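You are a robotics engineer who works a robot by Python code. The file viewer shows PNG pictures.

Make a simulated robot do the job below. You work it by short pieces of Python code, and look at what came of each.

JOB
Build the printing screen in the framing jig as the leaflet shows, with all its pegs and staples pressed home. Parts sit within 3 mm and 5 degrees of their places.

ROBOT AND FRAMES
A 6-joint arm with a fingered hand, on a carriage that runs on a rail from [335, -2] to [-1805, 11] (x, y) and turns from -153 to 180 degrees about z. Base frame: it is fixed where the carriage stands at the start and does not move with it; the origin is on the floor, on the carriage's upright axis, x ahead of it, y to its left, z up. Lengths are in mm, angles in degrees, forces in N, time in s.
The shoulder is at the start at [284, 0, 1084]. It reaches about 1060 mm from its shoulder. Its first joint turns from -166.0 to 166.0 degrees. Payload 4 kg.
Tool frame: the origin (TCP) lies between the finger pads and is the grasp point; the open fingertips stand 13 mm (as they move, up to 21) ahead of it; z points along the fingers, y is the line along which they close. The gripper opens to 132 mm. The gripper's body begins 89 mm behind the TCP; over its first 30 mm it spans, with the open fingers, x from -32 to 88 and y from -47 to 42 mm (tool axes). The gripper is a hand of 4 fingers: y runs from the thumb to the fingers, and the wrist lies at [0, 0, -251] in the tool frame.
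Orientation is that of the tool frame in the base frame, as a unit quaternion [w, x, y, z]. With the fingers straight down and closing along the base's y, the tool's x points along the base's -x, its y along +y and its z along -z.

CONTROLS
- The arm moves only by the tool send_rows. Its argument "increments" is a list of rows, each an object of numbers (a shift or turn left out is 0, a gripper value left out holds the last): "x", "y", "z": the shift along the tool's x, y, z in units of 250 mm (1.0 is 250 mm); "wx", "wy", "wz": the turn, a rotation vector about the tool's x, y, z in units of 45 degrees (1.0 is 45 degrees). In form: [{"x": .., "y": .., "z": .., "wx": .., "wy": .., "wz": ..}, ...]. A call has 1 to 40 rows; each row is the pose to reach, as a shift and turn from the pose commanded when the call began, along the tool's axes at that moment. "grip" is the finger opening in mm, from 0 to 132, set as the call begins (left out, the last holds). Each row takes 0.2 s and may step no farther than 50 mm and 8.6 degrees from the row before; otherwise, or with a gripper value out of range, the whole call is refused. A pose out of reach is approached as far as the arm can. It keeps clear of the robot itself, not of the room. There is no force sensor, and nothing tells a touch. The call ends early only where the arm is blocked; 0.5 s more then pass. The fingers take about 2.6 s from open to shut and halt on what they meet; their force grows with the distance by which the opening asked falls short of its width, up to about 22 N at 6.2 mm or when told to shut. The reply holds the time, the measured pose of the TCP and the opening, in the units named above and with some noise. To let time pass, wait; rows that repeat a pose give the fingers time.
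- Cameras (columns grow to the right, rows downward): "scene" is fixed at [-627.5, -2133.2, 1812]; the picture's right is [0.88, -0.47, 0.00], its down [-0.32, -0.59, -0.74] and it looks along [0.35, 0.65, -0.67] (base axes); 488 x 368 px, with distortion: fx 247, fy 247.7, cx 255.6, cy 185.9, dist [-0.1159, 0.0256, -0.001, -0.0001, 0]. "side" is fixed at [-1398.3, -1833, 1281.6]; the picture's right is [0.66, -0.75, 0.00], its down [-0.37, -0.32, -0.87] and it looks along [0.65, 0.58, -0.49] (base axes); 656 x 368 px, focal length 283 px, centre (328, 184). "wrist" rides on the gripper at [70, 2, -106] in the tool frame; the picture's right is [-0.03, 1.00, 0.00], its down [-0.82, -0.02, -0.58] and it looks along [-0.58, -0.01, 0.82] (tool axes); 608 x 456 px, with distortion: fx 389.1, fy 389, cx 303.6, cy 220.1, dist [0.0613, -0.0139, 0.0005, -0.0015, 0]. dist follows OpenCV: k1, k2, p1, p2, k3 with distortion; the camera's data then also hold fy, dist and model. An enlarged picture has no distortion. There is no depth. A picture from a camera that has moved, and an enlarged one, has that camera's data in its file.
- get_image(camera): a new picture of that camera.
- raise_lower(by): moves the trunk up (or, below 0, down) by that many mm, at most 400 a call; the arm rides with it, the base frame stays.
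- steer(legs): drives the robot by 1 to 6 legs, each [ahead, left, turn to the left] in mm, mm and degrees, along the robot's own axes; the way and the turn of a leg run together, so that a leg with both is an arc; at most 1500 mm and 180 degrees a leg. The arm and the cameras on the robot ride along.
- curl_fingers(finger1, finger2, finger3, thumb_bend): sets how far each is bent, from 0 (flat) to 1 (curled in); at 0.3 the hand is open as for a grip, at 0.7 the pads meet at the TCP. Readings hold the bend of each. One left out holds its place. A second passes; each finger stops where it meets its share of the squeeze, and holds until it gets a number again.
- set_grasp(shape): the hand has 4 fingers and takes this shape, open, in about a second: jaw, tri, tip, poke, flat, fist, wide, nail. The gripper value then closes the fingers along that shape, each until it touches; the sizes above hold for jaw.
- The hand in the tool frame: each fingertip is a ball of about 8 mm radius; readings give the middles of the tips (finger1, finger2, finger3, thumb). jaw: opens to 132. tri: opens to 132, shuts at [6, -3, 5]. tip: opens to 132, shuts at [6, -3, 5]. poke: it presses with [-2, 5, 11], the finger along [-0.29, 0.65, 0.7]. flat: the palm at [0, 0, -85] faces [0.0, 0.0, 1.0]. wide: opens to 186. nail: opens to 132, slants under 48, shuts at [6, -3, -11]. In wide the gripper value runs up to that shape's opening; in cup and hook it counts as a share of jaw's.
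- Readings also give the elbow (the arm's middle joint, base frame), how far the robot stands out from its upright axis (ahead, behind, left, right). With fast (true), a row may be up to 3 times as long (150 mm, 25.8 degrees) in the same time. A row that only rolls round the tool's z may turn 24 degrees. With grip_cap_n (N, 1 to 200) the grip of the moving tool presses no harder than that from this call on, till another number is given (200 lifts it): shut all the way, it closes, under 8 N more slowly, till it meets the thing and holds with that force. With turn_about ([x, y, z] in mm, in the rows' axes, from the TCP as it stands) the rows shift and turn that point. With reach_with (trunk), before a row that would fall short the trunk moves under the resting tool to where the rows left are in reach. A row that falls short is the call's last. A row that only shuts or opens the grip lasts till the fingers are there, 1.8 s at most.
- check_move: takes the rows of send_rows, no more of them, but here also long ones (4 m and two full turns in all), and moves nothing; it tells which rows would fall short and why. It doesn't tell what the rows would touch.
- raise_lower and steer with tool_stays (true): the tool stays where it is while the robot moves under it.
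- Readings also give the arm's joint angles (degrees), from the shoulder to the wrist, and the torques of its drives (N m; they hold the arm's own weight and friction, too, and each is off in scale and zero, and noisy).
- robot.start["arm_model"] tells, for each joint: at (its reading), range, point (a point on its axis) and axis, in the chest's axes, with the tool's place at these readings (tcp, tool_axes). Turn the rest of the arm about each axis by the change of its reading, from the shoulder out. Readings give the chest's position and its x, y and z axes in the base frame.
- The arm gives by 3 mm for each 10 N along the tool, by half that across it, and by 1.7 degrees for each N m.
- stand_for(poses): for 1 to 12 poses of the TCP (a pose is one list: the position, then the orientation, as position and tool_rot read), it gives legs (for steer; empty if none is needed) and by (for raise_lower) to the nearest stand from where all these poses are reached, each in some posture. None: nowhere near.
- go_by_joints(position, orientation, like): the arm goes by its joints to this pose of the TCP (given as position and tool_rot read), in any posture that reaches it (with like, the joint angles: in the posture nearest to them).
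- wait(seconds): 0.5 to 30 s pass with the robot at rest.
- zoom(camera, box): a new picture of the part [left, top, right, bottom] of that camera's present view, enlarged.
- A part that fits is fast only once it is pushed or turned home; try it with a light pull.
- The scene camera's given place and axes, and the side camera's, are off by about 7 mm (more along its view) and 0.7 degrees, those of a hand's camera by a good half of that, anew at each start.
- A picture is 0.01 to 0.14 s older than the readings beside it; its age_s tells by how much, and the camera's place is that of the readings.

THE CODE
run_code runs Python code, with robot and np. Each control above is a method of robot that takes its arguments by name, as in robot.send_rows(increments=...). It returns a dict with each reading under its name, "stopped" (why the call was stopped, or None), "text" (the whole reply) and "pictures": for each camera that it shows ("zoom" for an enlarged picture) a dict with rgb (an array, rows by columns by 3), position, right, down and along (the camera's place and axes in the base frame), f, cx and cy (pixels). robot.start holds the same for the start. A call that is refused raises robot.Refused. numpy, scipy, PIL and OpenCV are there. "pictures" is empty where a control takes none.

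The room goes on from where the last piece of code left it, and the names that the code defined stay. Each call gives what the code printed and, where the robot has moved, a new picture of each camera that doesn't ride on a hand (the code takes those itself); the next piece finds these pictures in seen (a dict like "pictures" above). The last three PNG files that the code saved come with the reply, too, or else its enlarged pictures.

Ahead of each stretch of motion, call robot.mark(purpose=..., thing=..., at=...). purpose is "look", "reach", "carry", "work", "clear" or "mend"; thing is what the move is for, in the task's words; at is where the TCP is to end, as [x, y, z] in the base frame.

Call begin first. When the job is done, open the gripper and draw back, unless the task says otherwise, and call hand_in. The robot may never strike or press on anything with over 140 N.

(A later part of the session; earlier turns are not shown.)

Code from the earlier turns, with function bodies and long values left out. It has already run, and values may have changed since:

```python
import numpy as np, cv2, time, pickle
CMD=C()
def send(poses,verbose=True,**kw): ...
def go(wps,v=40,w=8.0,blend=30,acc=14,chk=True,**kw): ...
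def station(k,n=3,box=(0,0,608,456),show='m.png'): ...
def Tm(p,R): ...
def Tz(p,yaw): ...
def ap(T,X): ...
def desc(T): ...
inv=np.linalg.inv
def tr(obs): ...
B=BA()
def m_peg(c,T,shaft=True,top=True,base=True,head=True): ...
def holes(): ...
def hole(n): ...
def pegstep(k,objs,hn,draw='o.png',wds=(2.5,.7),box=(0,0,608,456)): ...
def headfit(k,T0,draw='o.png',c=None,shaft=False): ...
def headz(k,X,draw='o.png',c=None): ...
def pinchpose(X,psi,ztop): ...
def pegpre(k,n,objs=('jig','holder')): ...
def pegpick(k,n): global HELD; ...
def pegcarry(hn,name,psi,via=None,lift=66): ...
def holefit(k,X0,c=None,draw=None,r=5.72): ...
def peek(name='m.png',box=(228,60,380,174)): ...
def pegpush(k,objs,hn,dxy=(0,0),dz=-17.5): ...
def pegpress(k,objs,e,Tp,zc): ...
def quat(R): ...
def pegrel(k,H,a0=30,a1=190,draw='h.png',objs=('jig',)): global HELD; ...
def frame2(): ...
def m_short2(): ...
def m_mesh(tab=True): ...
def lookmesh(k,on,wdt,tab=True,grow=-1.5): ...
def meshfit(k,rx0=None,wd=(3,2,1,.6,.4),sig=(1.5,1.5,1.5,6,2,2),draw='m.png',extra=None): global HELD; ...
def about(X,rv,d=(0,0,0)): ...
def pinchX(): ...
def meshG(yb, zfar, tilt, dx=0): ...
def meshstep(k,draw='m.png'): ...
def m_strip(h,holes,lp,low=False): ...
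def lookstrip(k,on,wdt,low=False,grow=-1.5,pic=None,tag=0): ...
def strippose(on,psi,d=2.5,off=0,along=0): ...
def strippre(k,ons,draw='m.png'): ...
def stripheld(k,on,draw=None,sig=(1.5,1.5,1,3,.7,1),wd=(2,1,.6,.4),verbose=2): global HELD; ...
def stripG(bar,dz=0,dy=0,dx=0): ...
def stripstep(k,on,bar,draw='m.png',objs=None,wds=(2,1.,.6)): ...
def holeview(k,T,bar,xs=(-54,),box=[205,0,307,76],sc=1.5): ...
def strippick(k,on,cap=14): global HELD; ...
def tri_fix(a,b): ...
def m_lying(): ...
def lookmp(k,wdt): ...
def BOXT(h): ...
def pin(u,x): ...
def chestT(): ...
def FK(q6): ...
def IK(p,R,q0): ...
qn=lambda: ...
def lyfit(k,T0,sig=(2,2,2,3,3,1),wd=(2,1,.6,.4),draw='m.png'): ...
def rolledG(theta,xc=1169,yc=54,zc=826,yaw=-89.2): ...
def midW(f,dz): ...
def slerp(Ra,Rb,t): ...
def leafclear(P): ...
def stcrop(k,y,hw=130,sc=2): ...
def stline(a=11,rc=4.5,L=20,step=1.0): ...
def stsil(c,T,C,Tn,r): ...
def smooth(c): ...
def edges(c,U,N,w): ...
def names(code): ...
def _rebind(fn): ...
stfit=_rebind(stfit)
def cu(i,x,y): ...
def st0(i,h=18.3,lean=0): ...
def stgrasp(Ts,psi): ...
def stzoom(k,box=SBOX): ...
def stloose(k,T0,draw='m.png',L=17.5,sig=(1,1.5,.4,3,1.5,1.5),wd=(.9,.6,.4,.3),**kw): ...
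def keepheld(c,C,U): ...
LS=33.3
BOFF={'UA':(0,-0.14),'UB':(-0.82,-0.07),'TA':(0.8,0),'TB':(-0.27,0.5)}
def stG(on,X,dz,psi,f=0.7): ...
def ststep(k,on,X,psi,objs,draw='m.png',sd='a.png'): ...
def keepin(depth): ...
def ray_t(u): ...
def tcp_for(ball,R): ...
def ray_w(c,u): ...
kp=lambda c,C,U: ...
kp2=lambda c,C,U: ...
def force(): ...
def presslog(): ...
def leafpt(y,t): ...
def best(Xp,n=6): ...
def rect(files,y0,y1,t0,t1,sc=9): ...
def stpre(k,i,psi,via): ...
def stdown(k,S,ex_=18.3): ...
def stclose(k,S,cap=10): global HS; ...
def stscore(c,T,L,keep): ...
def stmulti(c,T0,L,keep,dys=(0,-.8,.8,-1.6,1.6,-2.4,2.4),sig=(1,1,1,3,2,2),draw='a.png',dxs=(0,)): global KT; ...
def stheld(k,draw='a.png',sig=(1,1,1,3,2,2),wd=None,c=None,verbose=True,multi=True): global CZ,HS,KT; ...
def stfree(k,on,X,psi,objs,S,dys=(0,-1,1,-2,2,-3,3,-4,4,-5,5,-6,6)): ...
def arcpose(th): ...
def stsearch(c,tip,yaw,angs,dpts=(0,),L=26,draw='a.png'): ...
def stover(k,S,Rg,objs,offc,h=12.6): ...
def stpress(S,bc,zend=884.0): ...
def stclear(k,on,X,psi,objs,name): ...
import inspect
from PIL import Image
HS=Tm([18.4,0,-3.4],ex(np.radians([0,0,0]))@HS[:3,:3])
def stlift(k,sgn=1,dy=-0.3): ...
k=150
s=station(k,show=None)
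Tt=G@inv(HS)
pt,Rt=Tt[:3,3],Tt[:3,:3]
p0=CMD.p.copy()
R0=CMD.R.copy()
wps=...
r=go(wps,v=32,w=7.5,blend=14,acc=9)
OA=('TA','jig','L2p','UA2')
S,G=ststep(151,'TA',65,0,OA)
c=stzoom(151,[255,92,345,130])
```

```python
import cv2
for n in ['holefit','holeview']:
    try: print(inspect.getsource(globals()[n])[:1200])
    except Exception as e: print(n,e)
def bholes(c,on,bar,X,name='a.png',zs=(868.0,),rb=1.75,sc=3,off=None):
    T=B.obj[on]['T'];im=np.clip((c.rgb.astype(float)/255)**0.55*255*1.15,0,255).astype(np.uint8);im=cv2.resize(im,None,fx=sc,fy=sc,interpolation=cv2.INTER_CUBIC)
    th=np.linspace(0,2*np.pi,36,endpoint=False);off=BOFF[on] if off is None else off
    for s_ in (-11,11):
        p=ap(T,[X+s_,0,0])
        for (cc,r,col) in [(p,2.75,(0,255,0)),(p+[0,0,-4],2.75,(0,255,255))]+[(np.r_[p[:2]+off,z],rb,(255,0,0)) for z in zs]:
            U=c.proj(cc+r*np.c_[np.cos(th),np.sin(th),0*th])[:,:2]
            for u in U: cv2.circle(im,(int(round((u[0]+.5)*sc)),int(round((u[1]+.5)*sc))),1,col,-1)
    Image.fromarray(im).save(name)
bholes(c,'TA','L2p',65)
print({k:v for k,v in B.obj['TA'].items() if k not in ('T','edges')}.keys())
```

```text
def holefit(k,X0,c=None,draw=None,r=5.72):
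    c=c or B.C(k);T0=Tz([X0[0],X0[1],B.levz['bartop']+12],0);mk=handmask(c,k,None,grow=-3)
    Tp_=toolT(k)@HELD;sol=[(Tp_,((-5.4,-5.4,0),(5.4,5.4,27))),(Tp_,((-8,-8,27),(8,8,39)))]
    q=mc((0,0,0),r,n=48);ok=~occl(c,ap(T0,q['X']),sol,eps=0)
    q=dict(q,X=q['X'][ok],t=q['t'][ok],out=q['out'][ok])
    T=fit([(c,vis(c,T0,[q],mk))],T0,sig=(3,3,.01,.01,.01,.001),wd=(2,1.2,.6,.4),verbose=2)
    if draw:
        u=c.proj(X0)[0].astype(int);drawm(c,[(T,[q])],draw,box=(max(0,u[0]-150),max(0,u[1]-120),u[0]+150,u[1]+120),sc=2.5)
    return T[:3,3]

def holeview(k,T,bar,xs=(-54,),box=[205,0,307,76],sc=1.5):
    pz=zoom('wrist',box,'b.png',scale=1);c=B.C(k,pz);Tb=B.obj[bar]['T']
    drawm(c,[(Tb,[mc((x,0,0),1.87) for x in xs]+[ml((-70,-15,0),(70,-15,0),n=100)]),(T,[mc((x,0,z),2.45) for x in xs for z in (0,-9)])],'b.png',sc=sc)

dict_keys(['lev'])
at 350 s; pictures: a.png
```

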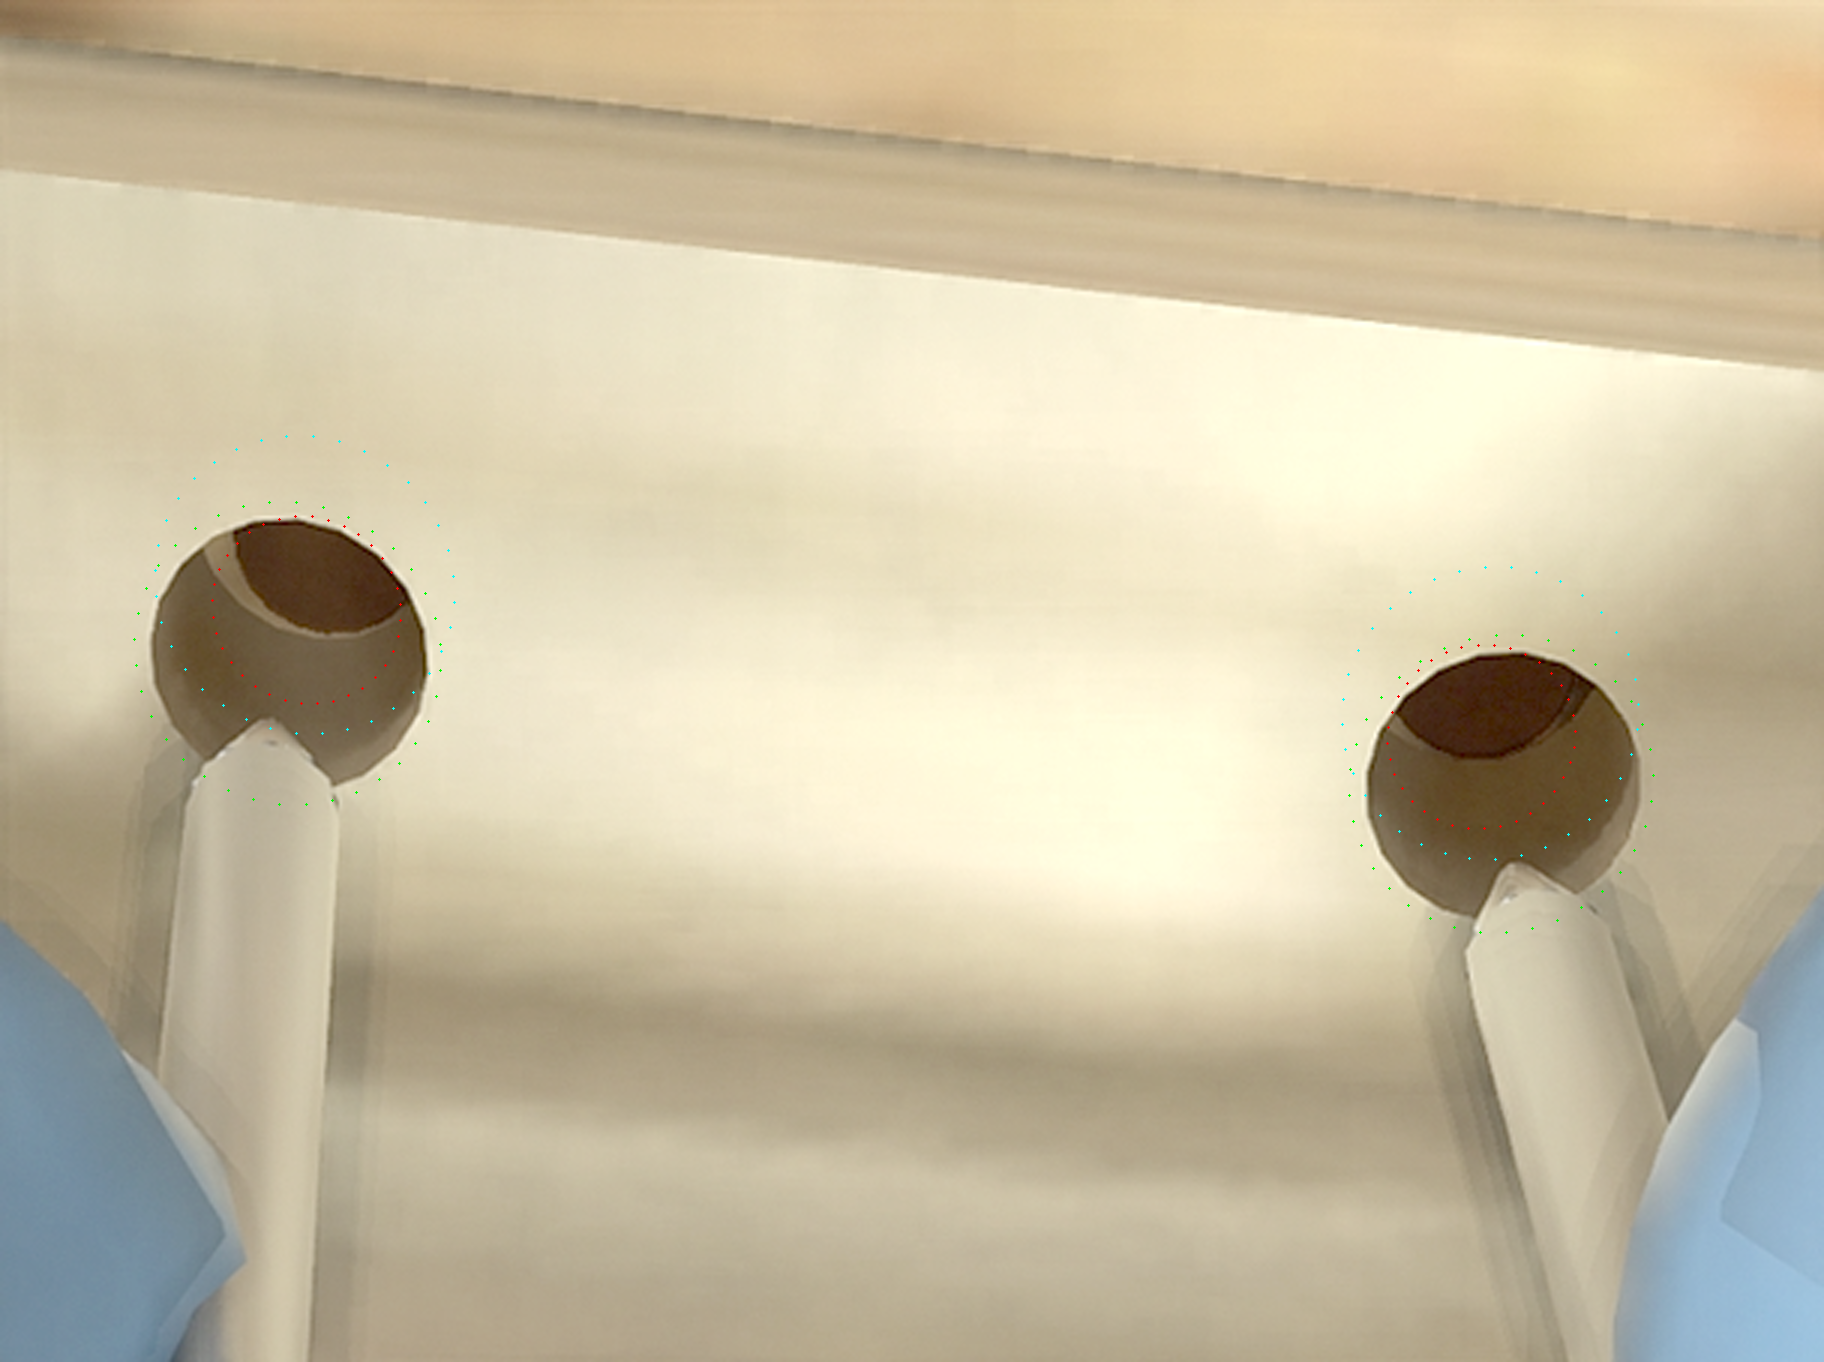

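```python
def bholes(c,on,X,name='a.png',zb=863.8,rb=1.87,sc=2.5,off=None,S=None):
    T=B.obj[on]['T'];im=np.clip((c.rgb.astype(float)/255)**0.55*255*1.15,0,255).astype(np.uint8);im=cv2.resize(im,None,fx=sc,fy=sc,interpolation=cv2.INTER_CUBIC)
    th=np.linspace(0,2*np.pi,36,endpoint=False);off=BOFF[on] if off is None else off
    for s_ in (-11,11):
        p=ap(T,[X+s_,0,0])
        for (cc,r,col) in [(p,2.45,(0,255,0)),(p+[0,0,-9],2.45,(0,255,255)),(np.r_[p[:2]+off,zb],rb,(255,0,0))]:
            U=c.proj(cc+r*np.c_[np.cos(th),np.sin(th),0*th])[:,:2]
            for u in U: cv2.circle(im,(int(round((u[0]+.5)*sc)),int(round((u[1]+.5)*sc))),2,col,-1)
        if S is not None:
            u=c.proj(ap(S,[[s_,0,-LS]]))[0,:2];cv2.circle(im,(int(round((u[0]+.5)*sc)),int(round((u[1]+.5)*sc))),3,(255,0,255),-1)
    Image.fromarray(im).save(name)
bholes(c,'TA',65,S=S)
```

```text
at 350 s; pictures: a.png
```

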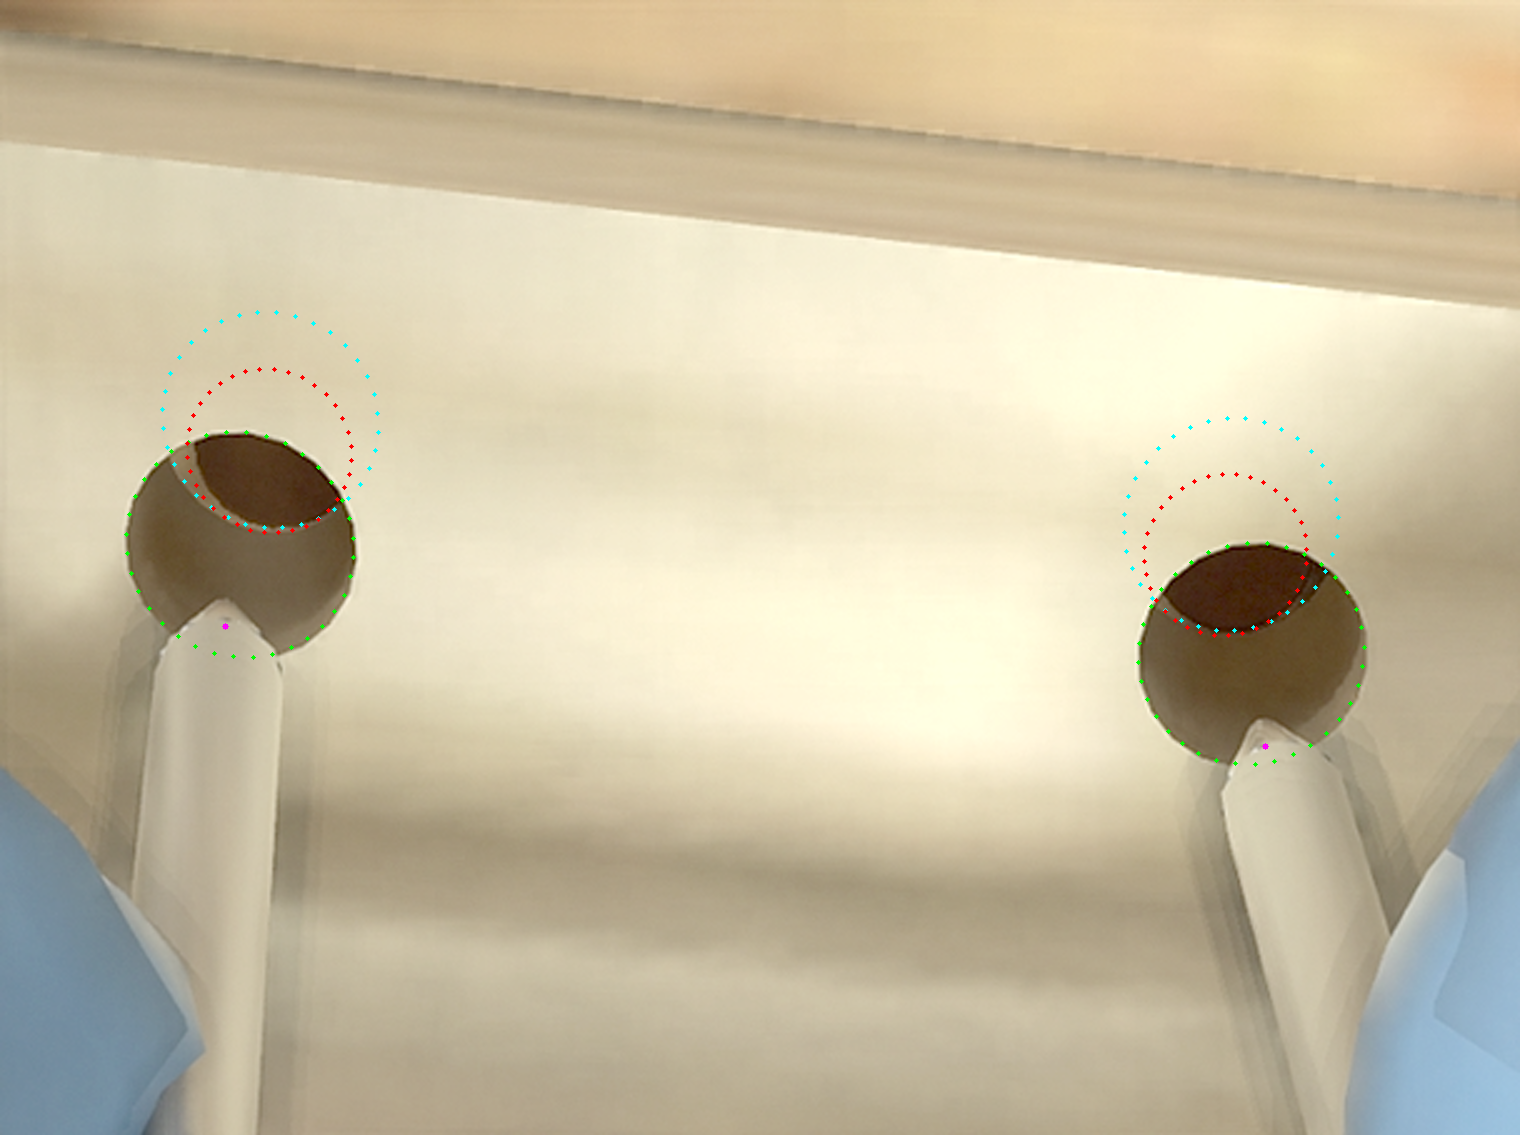

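```python
BOFF['TA']=(0.72,0.2)
def stcorr(k,S,on,X,psi,dz,f=1.05,v=4,w=2.5,via=None,**kw):
    G=stG(on,X,dz,psi,f=f);Tc=Tm(CMD.p,CMD.R);O=Tz([0,0,-LS],0)
    Tn=G@inv(S)@Tc
    wps=[(Tn[:3,3],Tn[:3,:3])]
    if via is not None: wps=[(Tn[:3,3]+[0,0,via],Tn[:3,:3])]+wps
    return go(wps,v=v,w=w,acc=3,blend=1.5,**kw)
def stG(on,X,dz,psi,f=1.05):
    T=B.obj[on]['T'];p=ap(T,[X,0,0])+np.r_[f*np.array(BOFF[on]),LS+dz];ya=np.degrees(np.arctan2(T[1,0],T[0,0]));want=psi+90
    ya+=180*np.round((want-ya)/180);return Tz(p,ya)
r=stcorr(151,S,'TA',65,0,-2.5,via=4.5)
S,G=ststep(152,'TA',65,0,OA,draw=None)
bholes(stzoom(152,[255,92,345,150]),'TA',65,name='m.png',S=S,sc=1.6)
```

```text
t 351.3 cmd [781.2 376.9 899.9] yaw 8.98 | dp [-0.7  1.  -0.9] dr [ 0.07 -0.24 -0.4 ] | w 12.2 stopped None chest [455.7, 192.1, 1085.0] 
   tips [[18.5, 19.6, 6.3], [-18.3, 6.4, 4.9], [-17.8, -5.0, 5.1], [18.0, -15.8, 4.4]] 
   q [15.4, 18.8, 0.0, 135.8, 6.6, 25.2, -76.8] tau [-0.75, -14.51, 0.17, -4.71, 0.06, 0.03, 0.05]
cam in cmd tool [  71.12    1.94 -105.98] [ 0.02 -0.3   0.47]
scores [np.float64(14.0), np.float64(14.0), np.float64(11.6), np.float64(10.9), np.float64(10.5), np.float64(8.8), np.float64(8.6)]
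mount [1.86 2.34 1.92] [ 0.8  -0.18 -0.09]
152 -rep [ 0.51  0.87 -0.28] [ 0.01 -0.02  0.04] -read [ 0.4  -0.32  0.82]  tool-cmd [-0.3   0.64 -0.1 ] [ 0.03 -0.3  -0.44]
('TA', 152, 0) [(9, -0.2), (8, 0.2), (11, 0.1), (48, -0.0), (10, 0.2), (9, -0.0)]
('jig', 152, 0) [(14, 0.0), (4, 0.4), (9, 0.4)]
('L2p', 152, 0) [(56, -0.0), (2, 0.7)]
('UA2', 152, 0) [(4, 0.1), (2, -0.0)]
scores [np.float64(14.0), np.float64(14.0), np.float64(11.8), np.float64(11.1), np.float64(10.6), np.float64(9.6), np.float64(8.9)]
held p [18.61  1.58 -4.74] rpy [178.78  -2.7   99.25] tips [18.17 -0.08 28.51] pads [18.51  1.18  3.25]
tips off [ 0.05  0.32 -1.61] deg [-0.07 -0.25 -0.43]
at 351 s; pictures: scene, side, a.png, m.png
```

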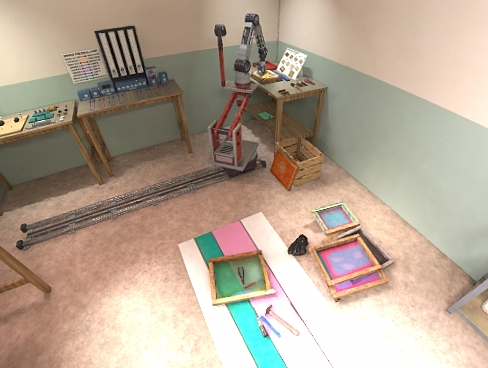

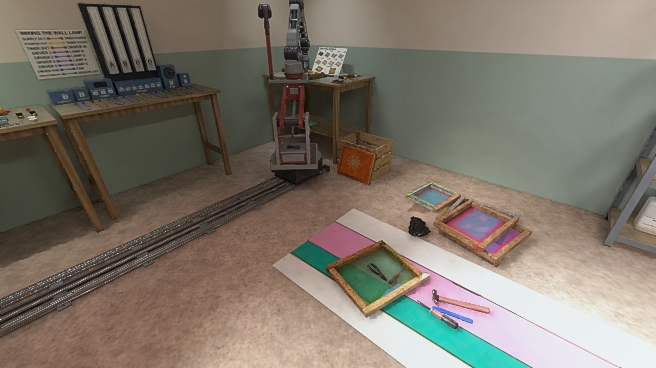

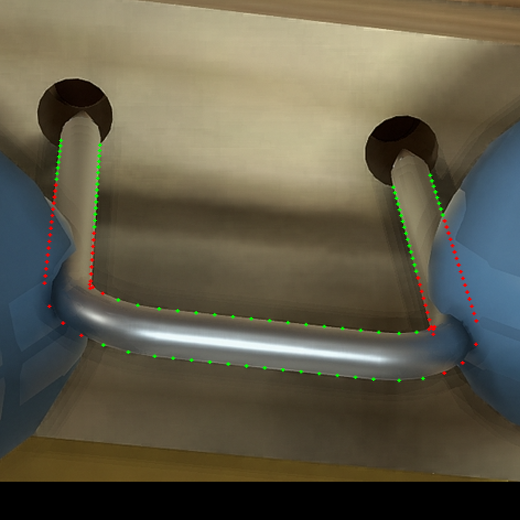

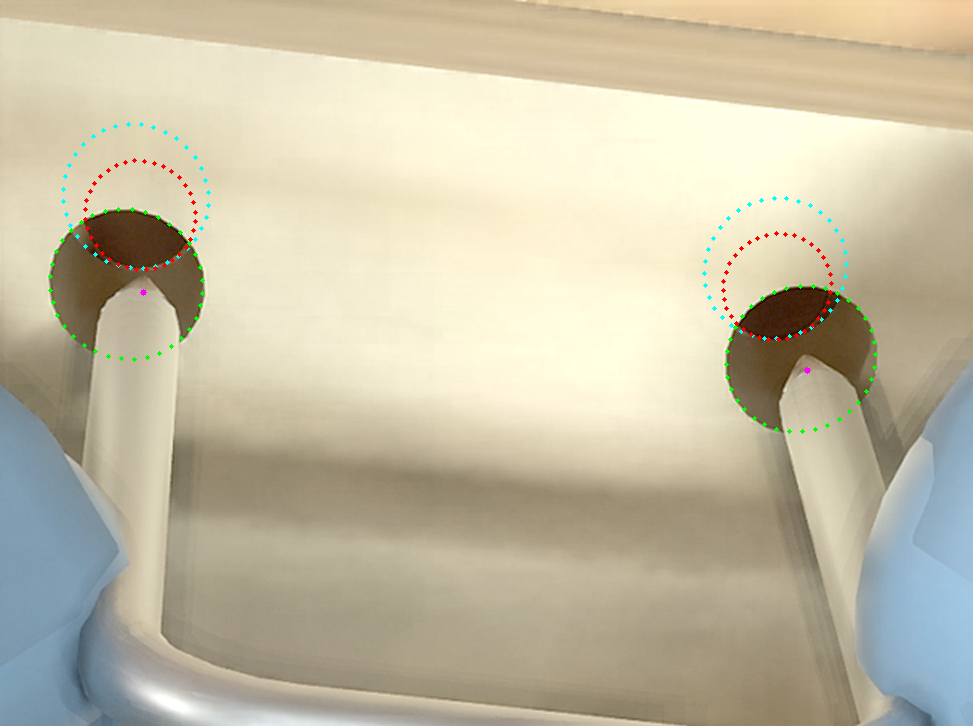

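```python
r=stcorr(152,S,'TA',65,0,-8.0,via=4.5,v=3.5)
S,G=ststep(153,'TA',65,0,OA,draw=None)
```

```text
t 352.2 cmd [781.3 376.7 893.4] yaw 9.40 | dp [0.9 1.4 1.9] dr [ 0.01 -0.5  -0.25] | w 12.3 stopped None chest [455.6, 192.1, 1085.0] 
   tips [[18.5, 19.6, 6.3], [-18.3, 6.4, 4.9], [-17.8, -5.0, 5.1], [18.0, -15.8, 4.4]] 
   q [15.6, 19.6, 0.0, 135.8, 6.8, 24.5, -77.8] tau [-0.72, -13.93, 0.1, -4.22, 0.09, 0.02, 0.04]
cam in cmd tool [  70.17    1.87 -106.7 ] [ 0.14 -0.46  0.18]
scores [np.float64(14.0), np.float64(11.7), np.float64(11.7), np.float64(10.9), np.float64(10.6), np.float64(10.2), np.float64(9.3)]
mount [1.86 2.34 1.92] [ 0.8  -0.18 -0.09]
153 -rep [-0.11  0.54 -0.03] [ 0.03 -0.01 -0.12] -read [-0.58 -1.01 -0.82]  tool-cmd [0.35 0.36 1.04] [-0.04 -0.48 -0.32]
('TA', 153, 0) [(3, 0.0), (9, 0.2), (44, -0.1), (12, 0.1), (9, 0.0)]
('jig', 153, 0) [(14, 0.0), (4, 0.4), (9, 0.1)]
('L2p', 153, 0) [(55, -0.0), (2, 0.6)]
('UA2', 153, 0) [(4, 0.3), (2, -0.3)]
scores [np.float64(14.0), np.float64(13.9), np.float64(11.8), np.float64(11.8), np.float64(10.1), np.float64(9.2), np.float64(8.8)]
held p [18.15  1.72 -5.35] rpy [-179.18   -2.96   99.41] tips [18.9  0.1 27.9] pads [18.33  1.33  2.64]
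tips off [-0.   -0.32 -6.31] deg [-0.33  1.87 -0.05]
at 352 s; pictures: scene, side, a.png
```

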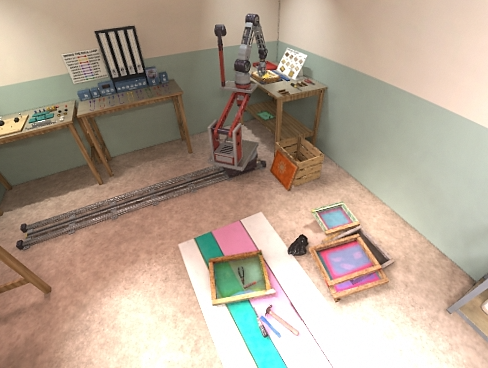

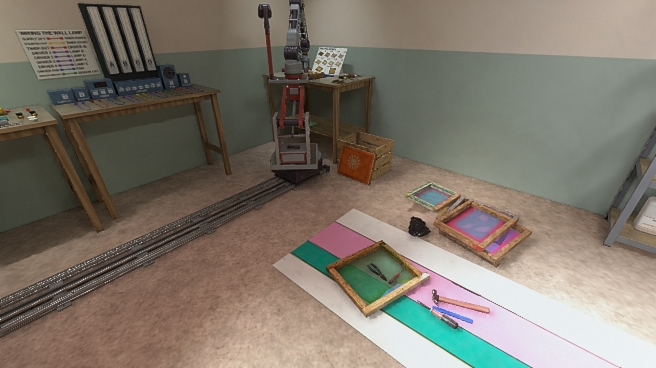

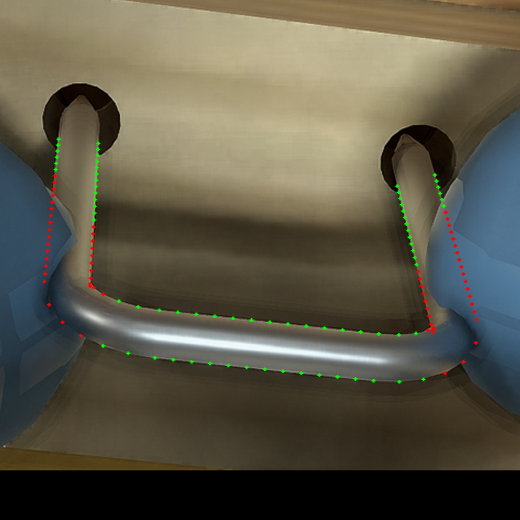

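```python
c=stzoom(153,[258,98,348,140]);bholes(c,'TA',65,name='m.png',S=S,sc=2.5)
print(desc(B.obj['TA']['T']))
im=np.clip((c.rgb.astype(float)/255)**0.45*255*1.25,0,255).astype(np.uint8);Image.fromarray(cv2.resize(im,None,fx=2.5,fy=2.5,interpolation=cv2.INTER_CUBIC)).save('a.png')
```

```text
p [761.93 440.58 873.13] rpy [ -0.    -0.   -90.22]
at 352 s; pictures: m.png, a.png
```

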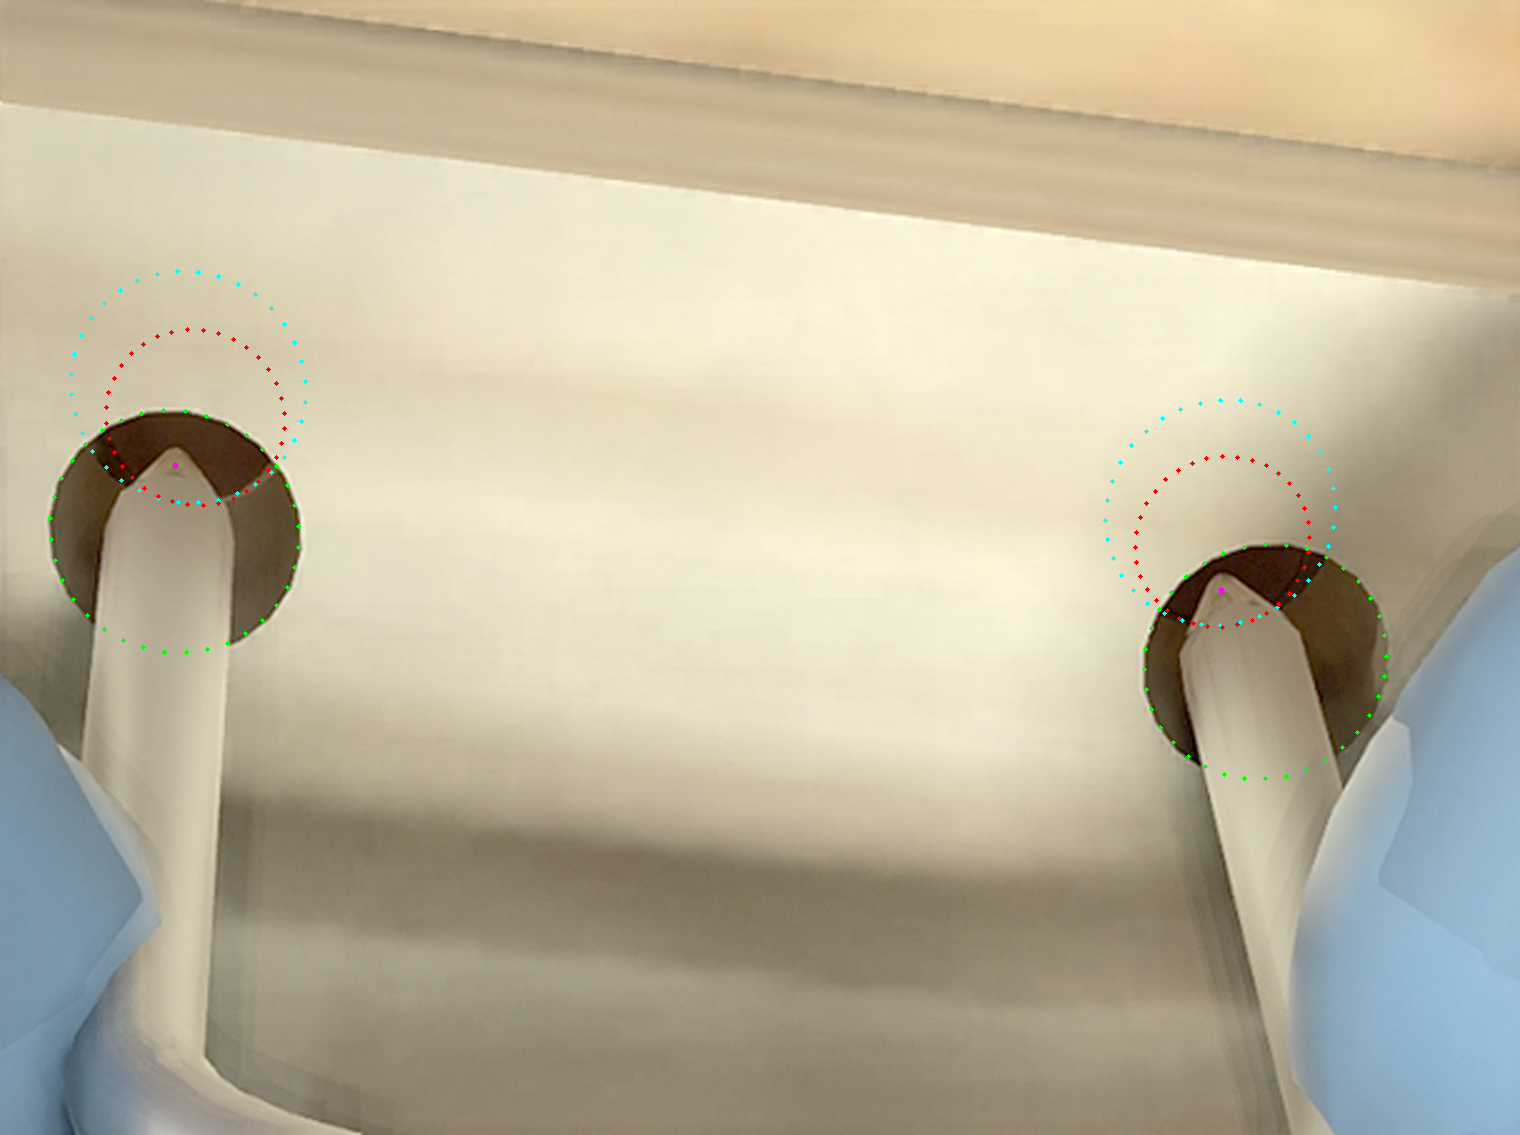

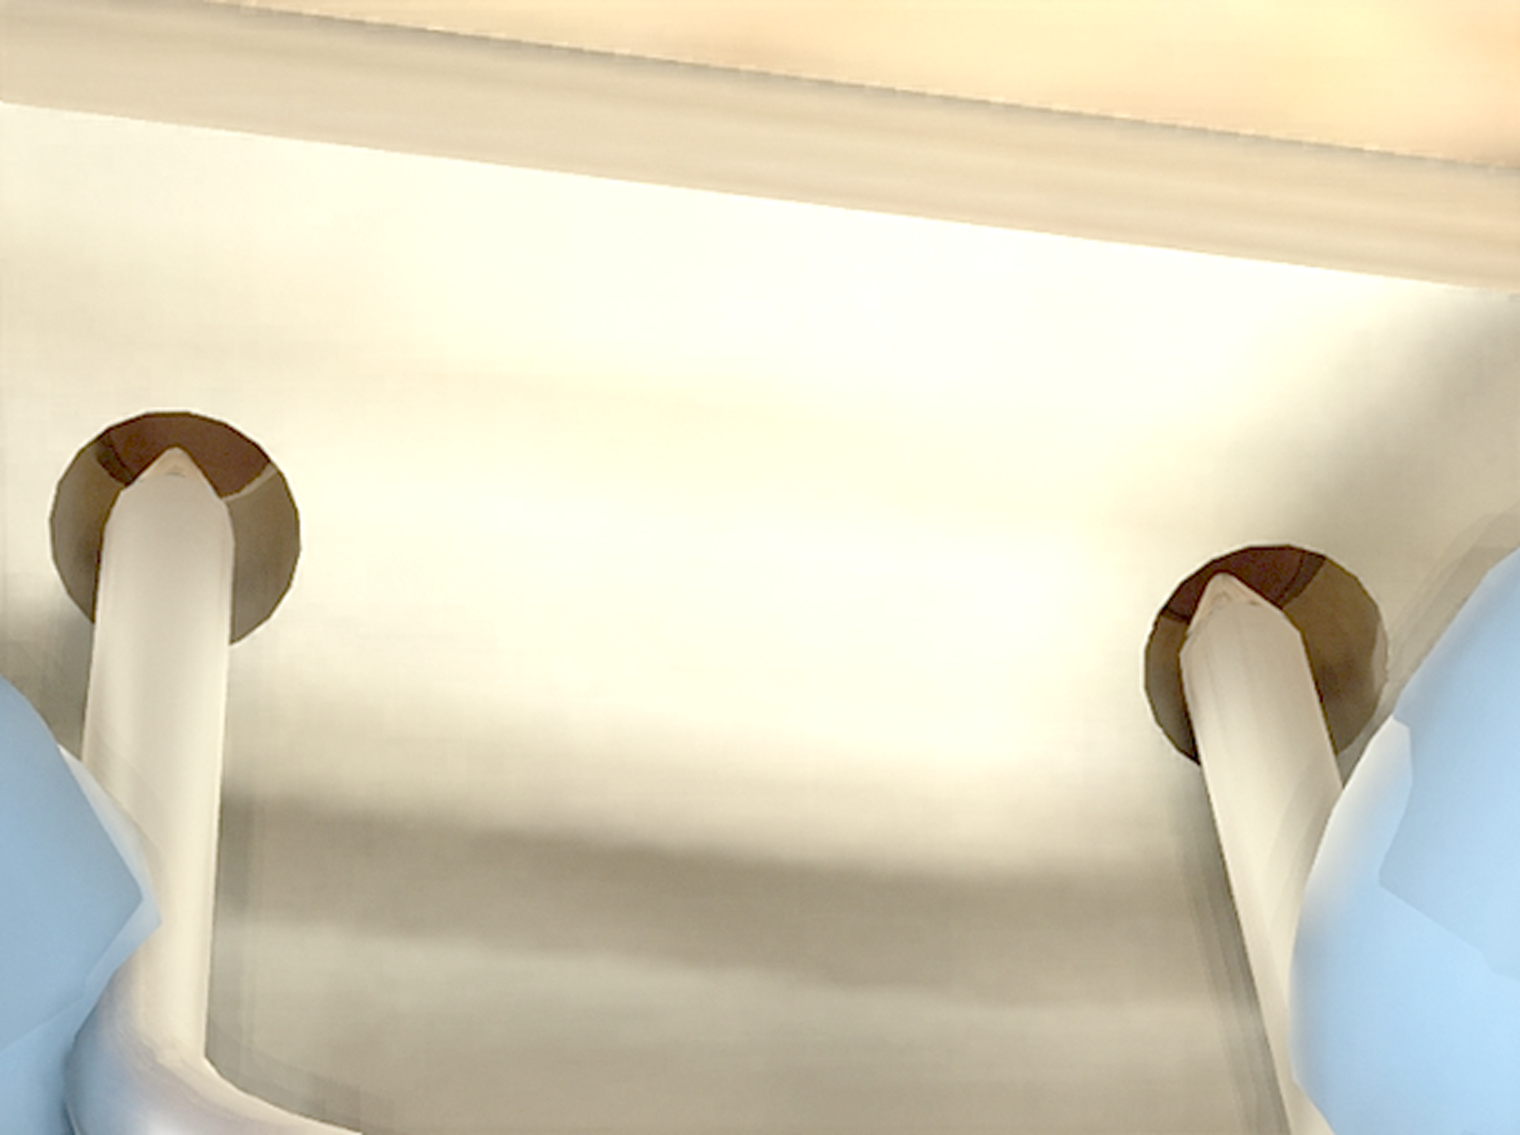

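```python
robot.mark(purpose='mend',thing='staple 3',at=[781.,377.,892.])
r=stcorr(153,S,'TA',65,0,-4.0,f=1.2,v=3)
S,G=ststep(154,'TA',65,0,OA,draw=None)
c=stzoom(154,[258,98,348,140]);bholes(c,'TA',65,name='m.png',S=S,sc=1.6)
```

```text
t 353.0 cmd [780.5 376.9 896.4] yaw 9.54 | dp [-2.4 -1.   0.5] dr [ 0.06 -0.32 -0.34] | w 12.5 stopped None chest [455.5, 192.1, 1085.0] 
   tips [[18.5, 19.6, 6.3], [-18.3, 6.4, 4.9], [-17.8, -5.0, 5.1], [18.0, -15.8, 4.4]] 
   q [15.1, 18.5, 0.0, 137.3, 6.5, 22.3, -77.1] tau [-0.65, -13.88, -0.2, -4.87, 0.11, 0.01, 0.04]
cam in cmd tool [  70.84    1.86 -105.31] [-0.19 -0.28  0.39]
scores [np.float64(11.6), np.float64(11.5), np.float64(11.4), np.float64(10.7), np.float64(10.1), np.float64(10.1), np.float64(7.8)]
mount [1.87 2.34 1.92] [ 0.8  -0.18 -0.09]
154 -rep [-0.82  0.22  0.76] [-0.04  0.    0.01] -read [ 0.9   1.36 -0.34]  tool-cmd [-1.49  0.31  0.19] [ 0.19 -0.22 -0.39]
('TA', 154, 0) [(8, -0.0), (4, -0.3), (43, -0.0), (13, 0.1), (8, -0.2)]
('jig', 154, 0) [(14, 0.3), (4, 0.6), (9, -0.1)]
('L2p', 154, 0) [(56, -0.0), (2, 0.3)]
('UA2', 154, 0) [(4, 0.1)]
scores [np.float64(13.9), np.float64(11.7), np.float64(10.3), np.float64(10.1), np.float64(8.9), np.float64(7.7), np.float64(6.7)]
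held p [18.93  1.46 -5.03] rpy [176.28  -2.47  99.37] tips [17.04 -0.31 28.17] pads [18.48  1.03  2.95]
tips off [ 0.07  0.04 -5.03] deg [ 0.68 -4.28 -0.04]
at 353 s; pictures: scene, side, a.png, m.png
```

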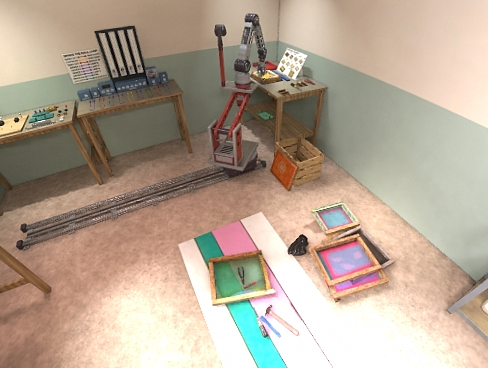

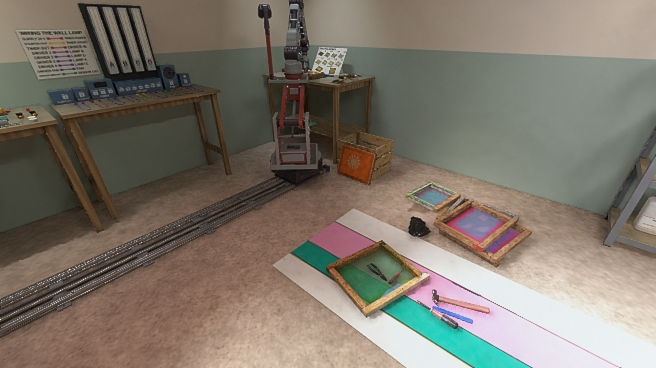

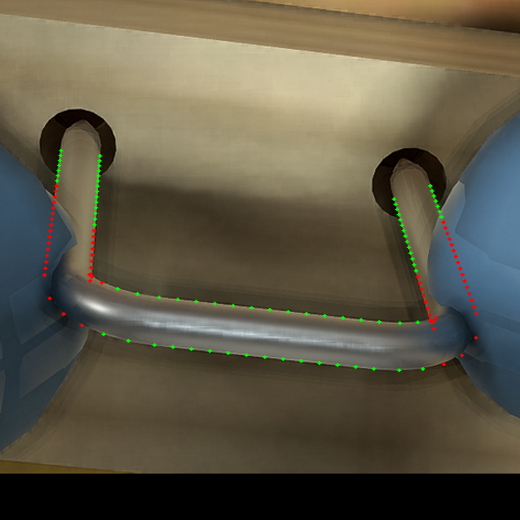

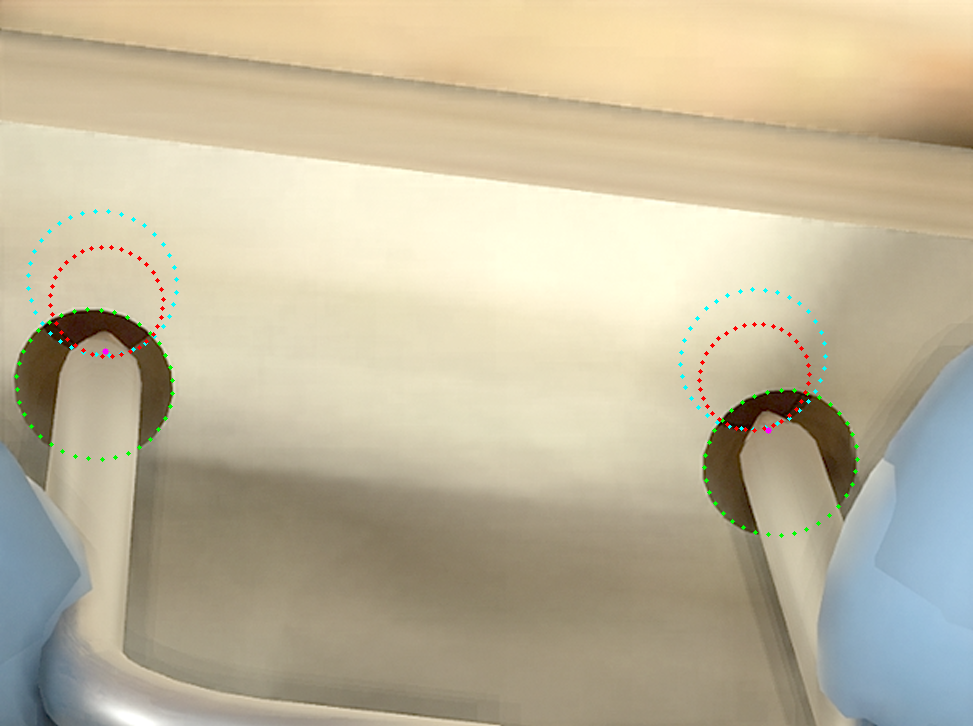

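```python
robot.mark(purpose='carry',thing='staple 3',at=[780.,377.,892.5])
r=go([(CMD.p+[-0.4,0,-3.8],CMD.R)],v=2,w=2,acc=3)
S,G=ststep(155,'TA',65,0,OA,draw=None)
c=stzoom(155,[258,98,348,140]);bholes(c,'TA',65,name='m.png',S=S,sc=1.6)
```

```text
t 353.7 cmd [780.1 376.9 892.6] yaw 9.54 | dp [-1.4  0.7  0.5] dr [ 0.06 -0.32 -0.34] | w 11.2 stopped None chest [455.5, 192.1, 1085.0] 
   tips [[17.8, 17.7, 6.0], [-18.3, 6.4, 4.9], [-17.8, -5.0, 5.1], [18.6, -17.7, 5.6]] 
   q [15.2, 18.9, 0.0, 137.3, 6.7, 21.9, -77.4] tau [-0.49, -12.82, 0.07, -4.07, 0.06, -0.05, 0.02]
cam in cmd tool [  71.58    2.17 -108.71] [-0.17 -0.38  0.35]
scores [np.float64(13.7), np.float64(13.7), np.float64(11.8), np.float64(11.0), np.float64(9.8), np.float64(8.7), np.float64(8.4)]
mount [1.87 2.34 1.93] [ 0.8  -0.18 -0.09]
155 -rep [ 0.33  0.3  -1.33] [-0.03  0.02  0.  ] -read [ 0.39 -0.2   1.07]  tool-cmd [-1.    0.46  1.61] [ 0.21 -0.3  -0.36]
('TA', 155, 0) [None, (42, -0.1), (15, 0.4), (7, -0.1)]
('jig', 155, 0) [(14, 0.2), (4, 0.2), (9, 0.1)]
('L2p', 155, 0) [(55, -0.0), (2, 0.4)]
('UA2', 155, 0) [(4, -0.1)]
scores [np.float64(13.7), np.float64(11.7), np.float64(11.1), np.float64(10.9), np.float64(9.6), np.float64(9.1), np.float64(8.6)]
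held p [19.06  1.05 -6.3 ] rpy [176.31  -1.66  99.45] tips [17.1  -0.25 26.91] pads [18.59  0.73  1.68]
tips off [ 0.12  0.16 -6.2 ] deg [ 1.52 -4.34 -0.12]
at 354 s; pictures: scene, side, a.png, m.png
```

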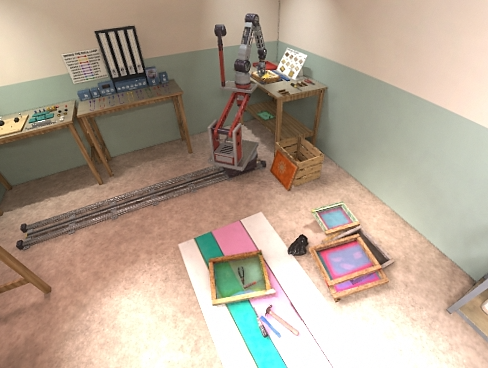

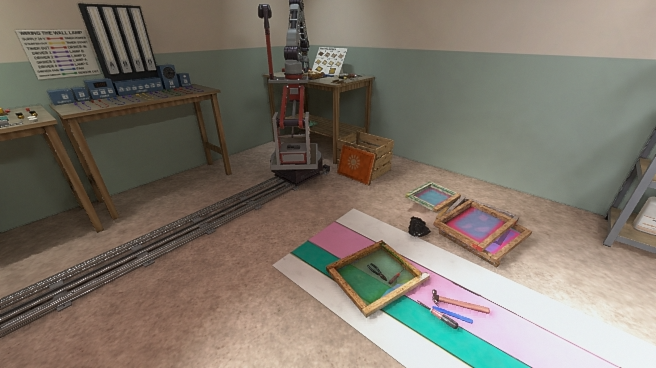

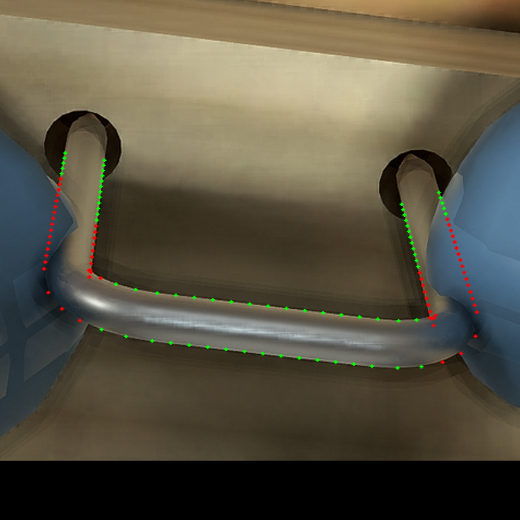

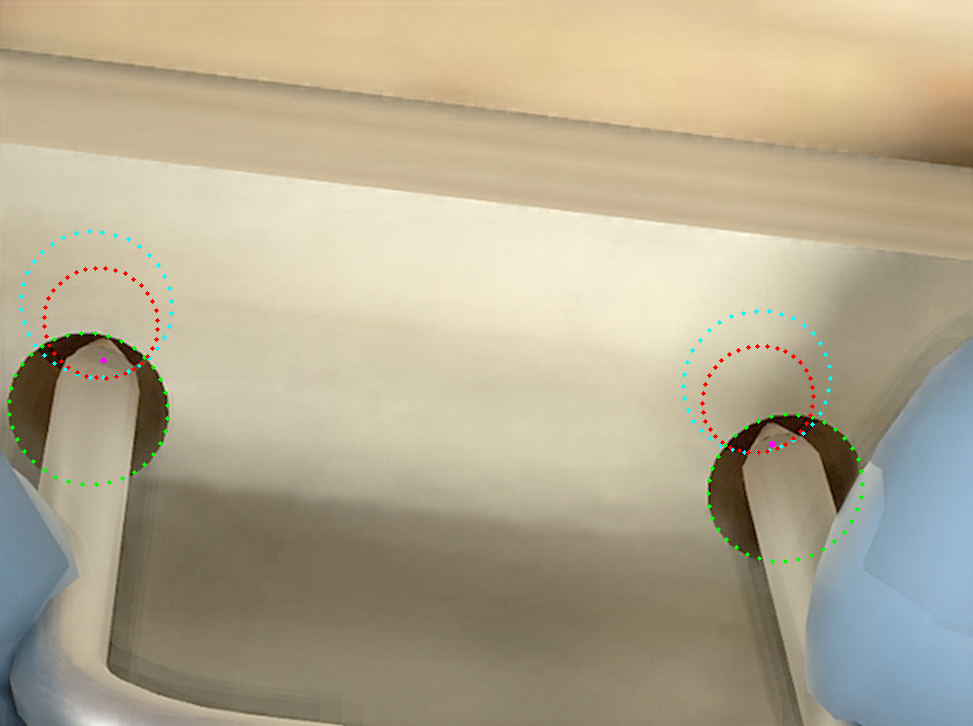

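```python
robot.mark(purpose='mend',thing='staple 3',at=[780.8,376.8,892.])
p0=CMD.p.copy();R0=CMD.R.copy()
r=send([(p0+[0.1,0,1.6],R0),(p0+[0.4,-0.1,2.8],R0),(p0+[0.7,-0.15,2.8],R0),(p0+[0.7,-0.15,1.4],R0),(p0+[0.7,-0.15,0.2],R0),(p0+[0.7,-0.15,-0.8],R0)])
S,G=ststep(156,'TA',65,0,OA,draw=None)
c=stzoom(156,[258,98,348,140]);bholes(c,'TA',65,name='m.png',S=S,sc=1.6)
```

```text
t 355.1 cmd [780.8 376.8 891.8] yaw 9.54 | dp [ 0.1  0.6 -0.6] dr [ 0.16 -0.08 -0.34] | w 11.1 stopped None chest [455.6, 192.1, 1085.0] 
   tips [[17.7, 18.3, 5.0], [-18.3, 6.4, 4.9], [-17.8, -5.0, 5.1], [18.6, -17.7, 5.6]] 
   q [15.3, 19.3, 0.0, 137.1, 6.8, 21.8, -77.6] tau [-0.88, -13.29, 0.15, -3.7, 0.0, 0.01, 0.05]
cam in cmd tool [  69.52    2.47 -106.66] [-0.09 -0.26  0.27]
scores [np.float64(13.7), np.float64(13.7), np.float64(11.8), np.float64(9.9), np.float64(9.8), np.float64(9.6), np.float64(7.1)]
mount [1.87 2.34 1.93] [ 0.8  -0.18 -0.09]
156 -rep [-0.17  0.   -0.45] [ 0.02  0.   -0.06] -read [0.24 0.23 0.94]  tool-cmd [0.34 0.84 0.37] [ 0.16 -0.22 -0.34]
('TA', 156, 0) [(7, 0.2), (46, -0.1), (13, 0.1), (8, 0.1)]
('jig', 156, 0) [(14, -0.0), (4, 0.4), (9, -0.0)]
('L2p', 156, 0) [(55, 0.0), (2, 0.6)]
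('UA2', 156, 0) [(5, 0.2)]
scores [np.float64(13.8), np.float64(13.7), np.float64(13.7), np.float64(12.0), np.float64(9.8), np.float64(9.5), np.float64(8.8)]
held p [17.82  0.69 -7.02] rpy [-177.75   -1.76   99.63] tips [19.28 -0.1  26.24] pads [18.17  0.5   0.97]
tips off [-0.06  0.14 -7.57] deg [ 1.4   1.69 -0.21]
at 355 s; pictures: scene, side, a.png, m.png
```

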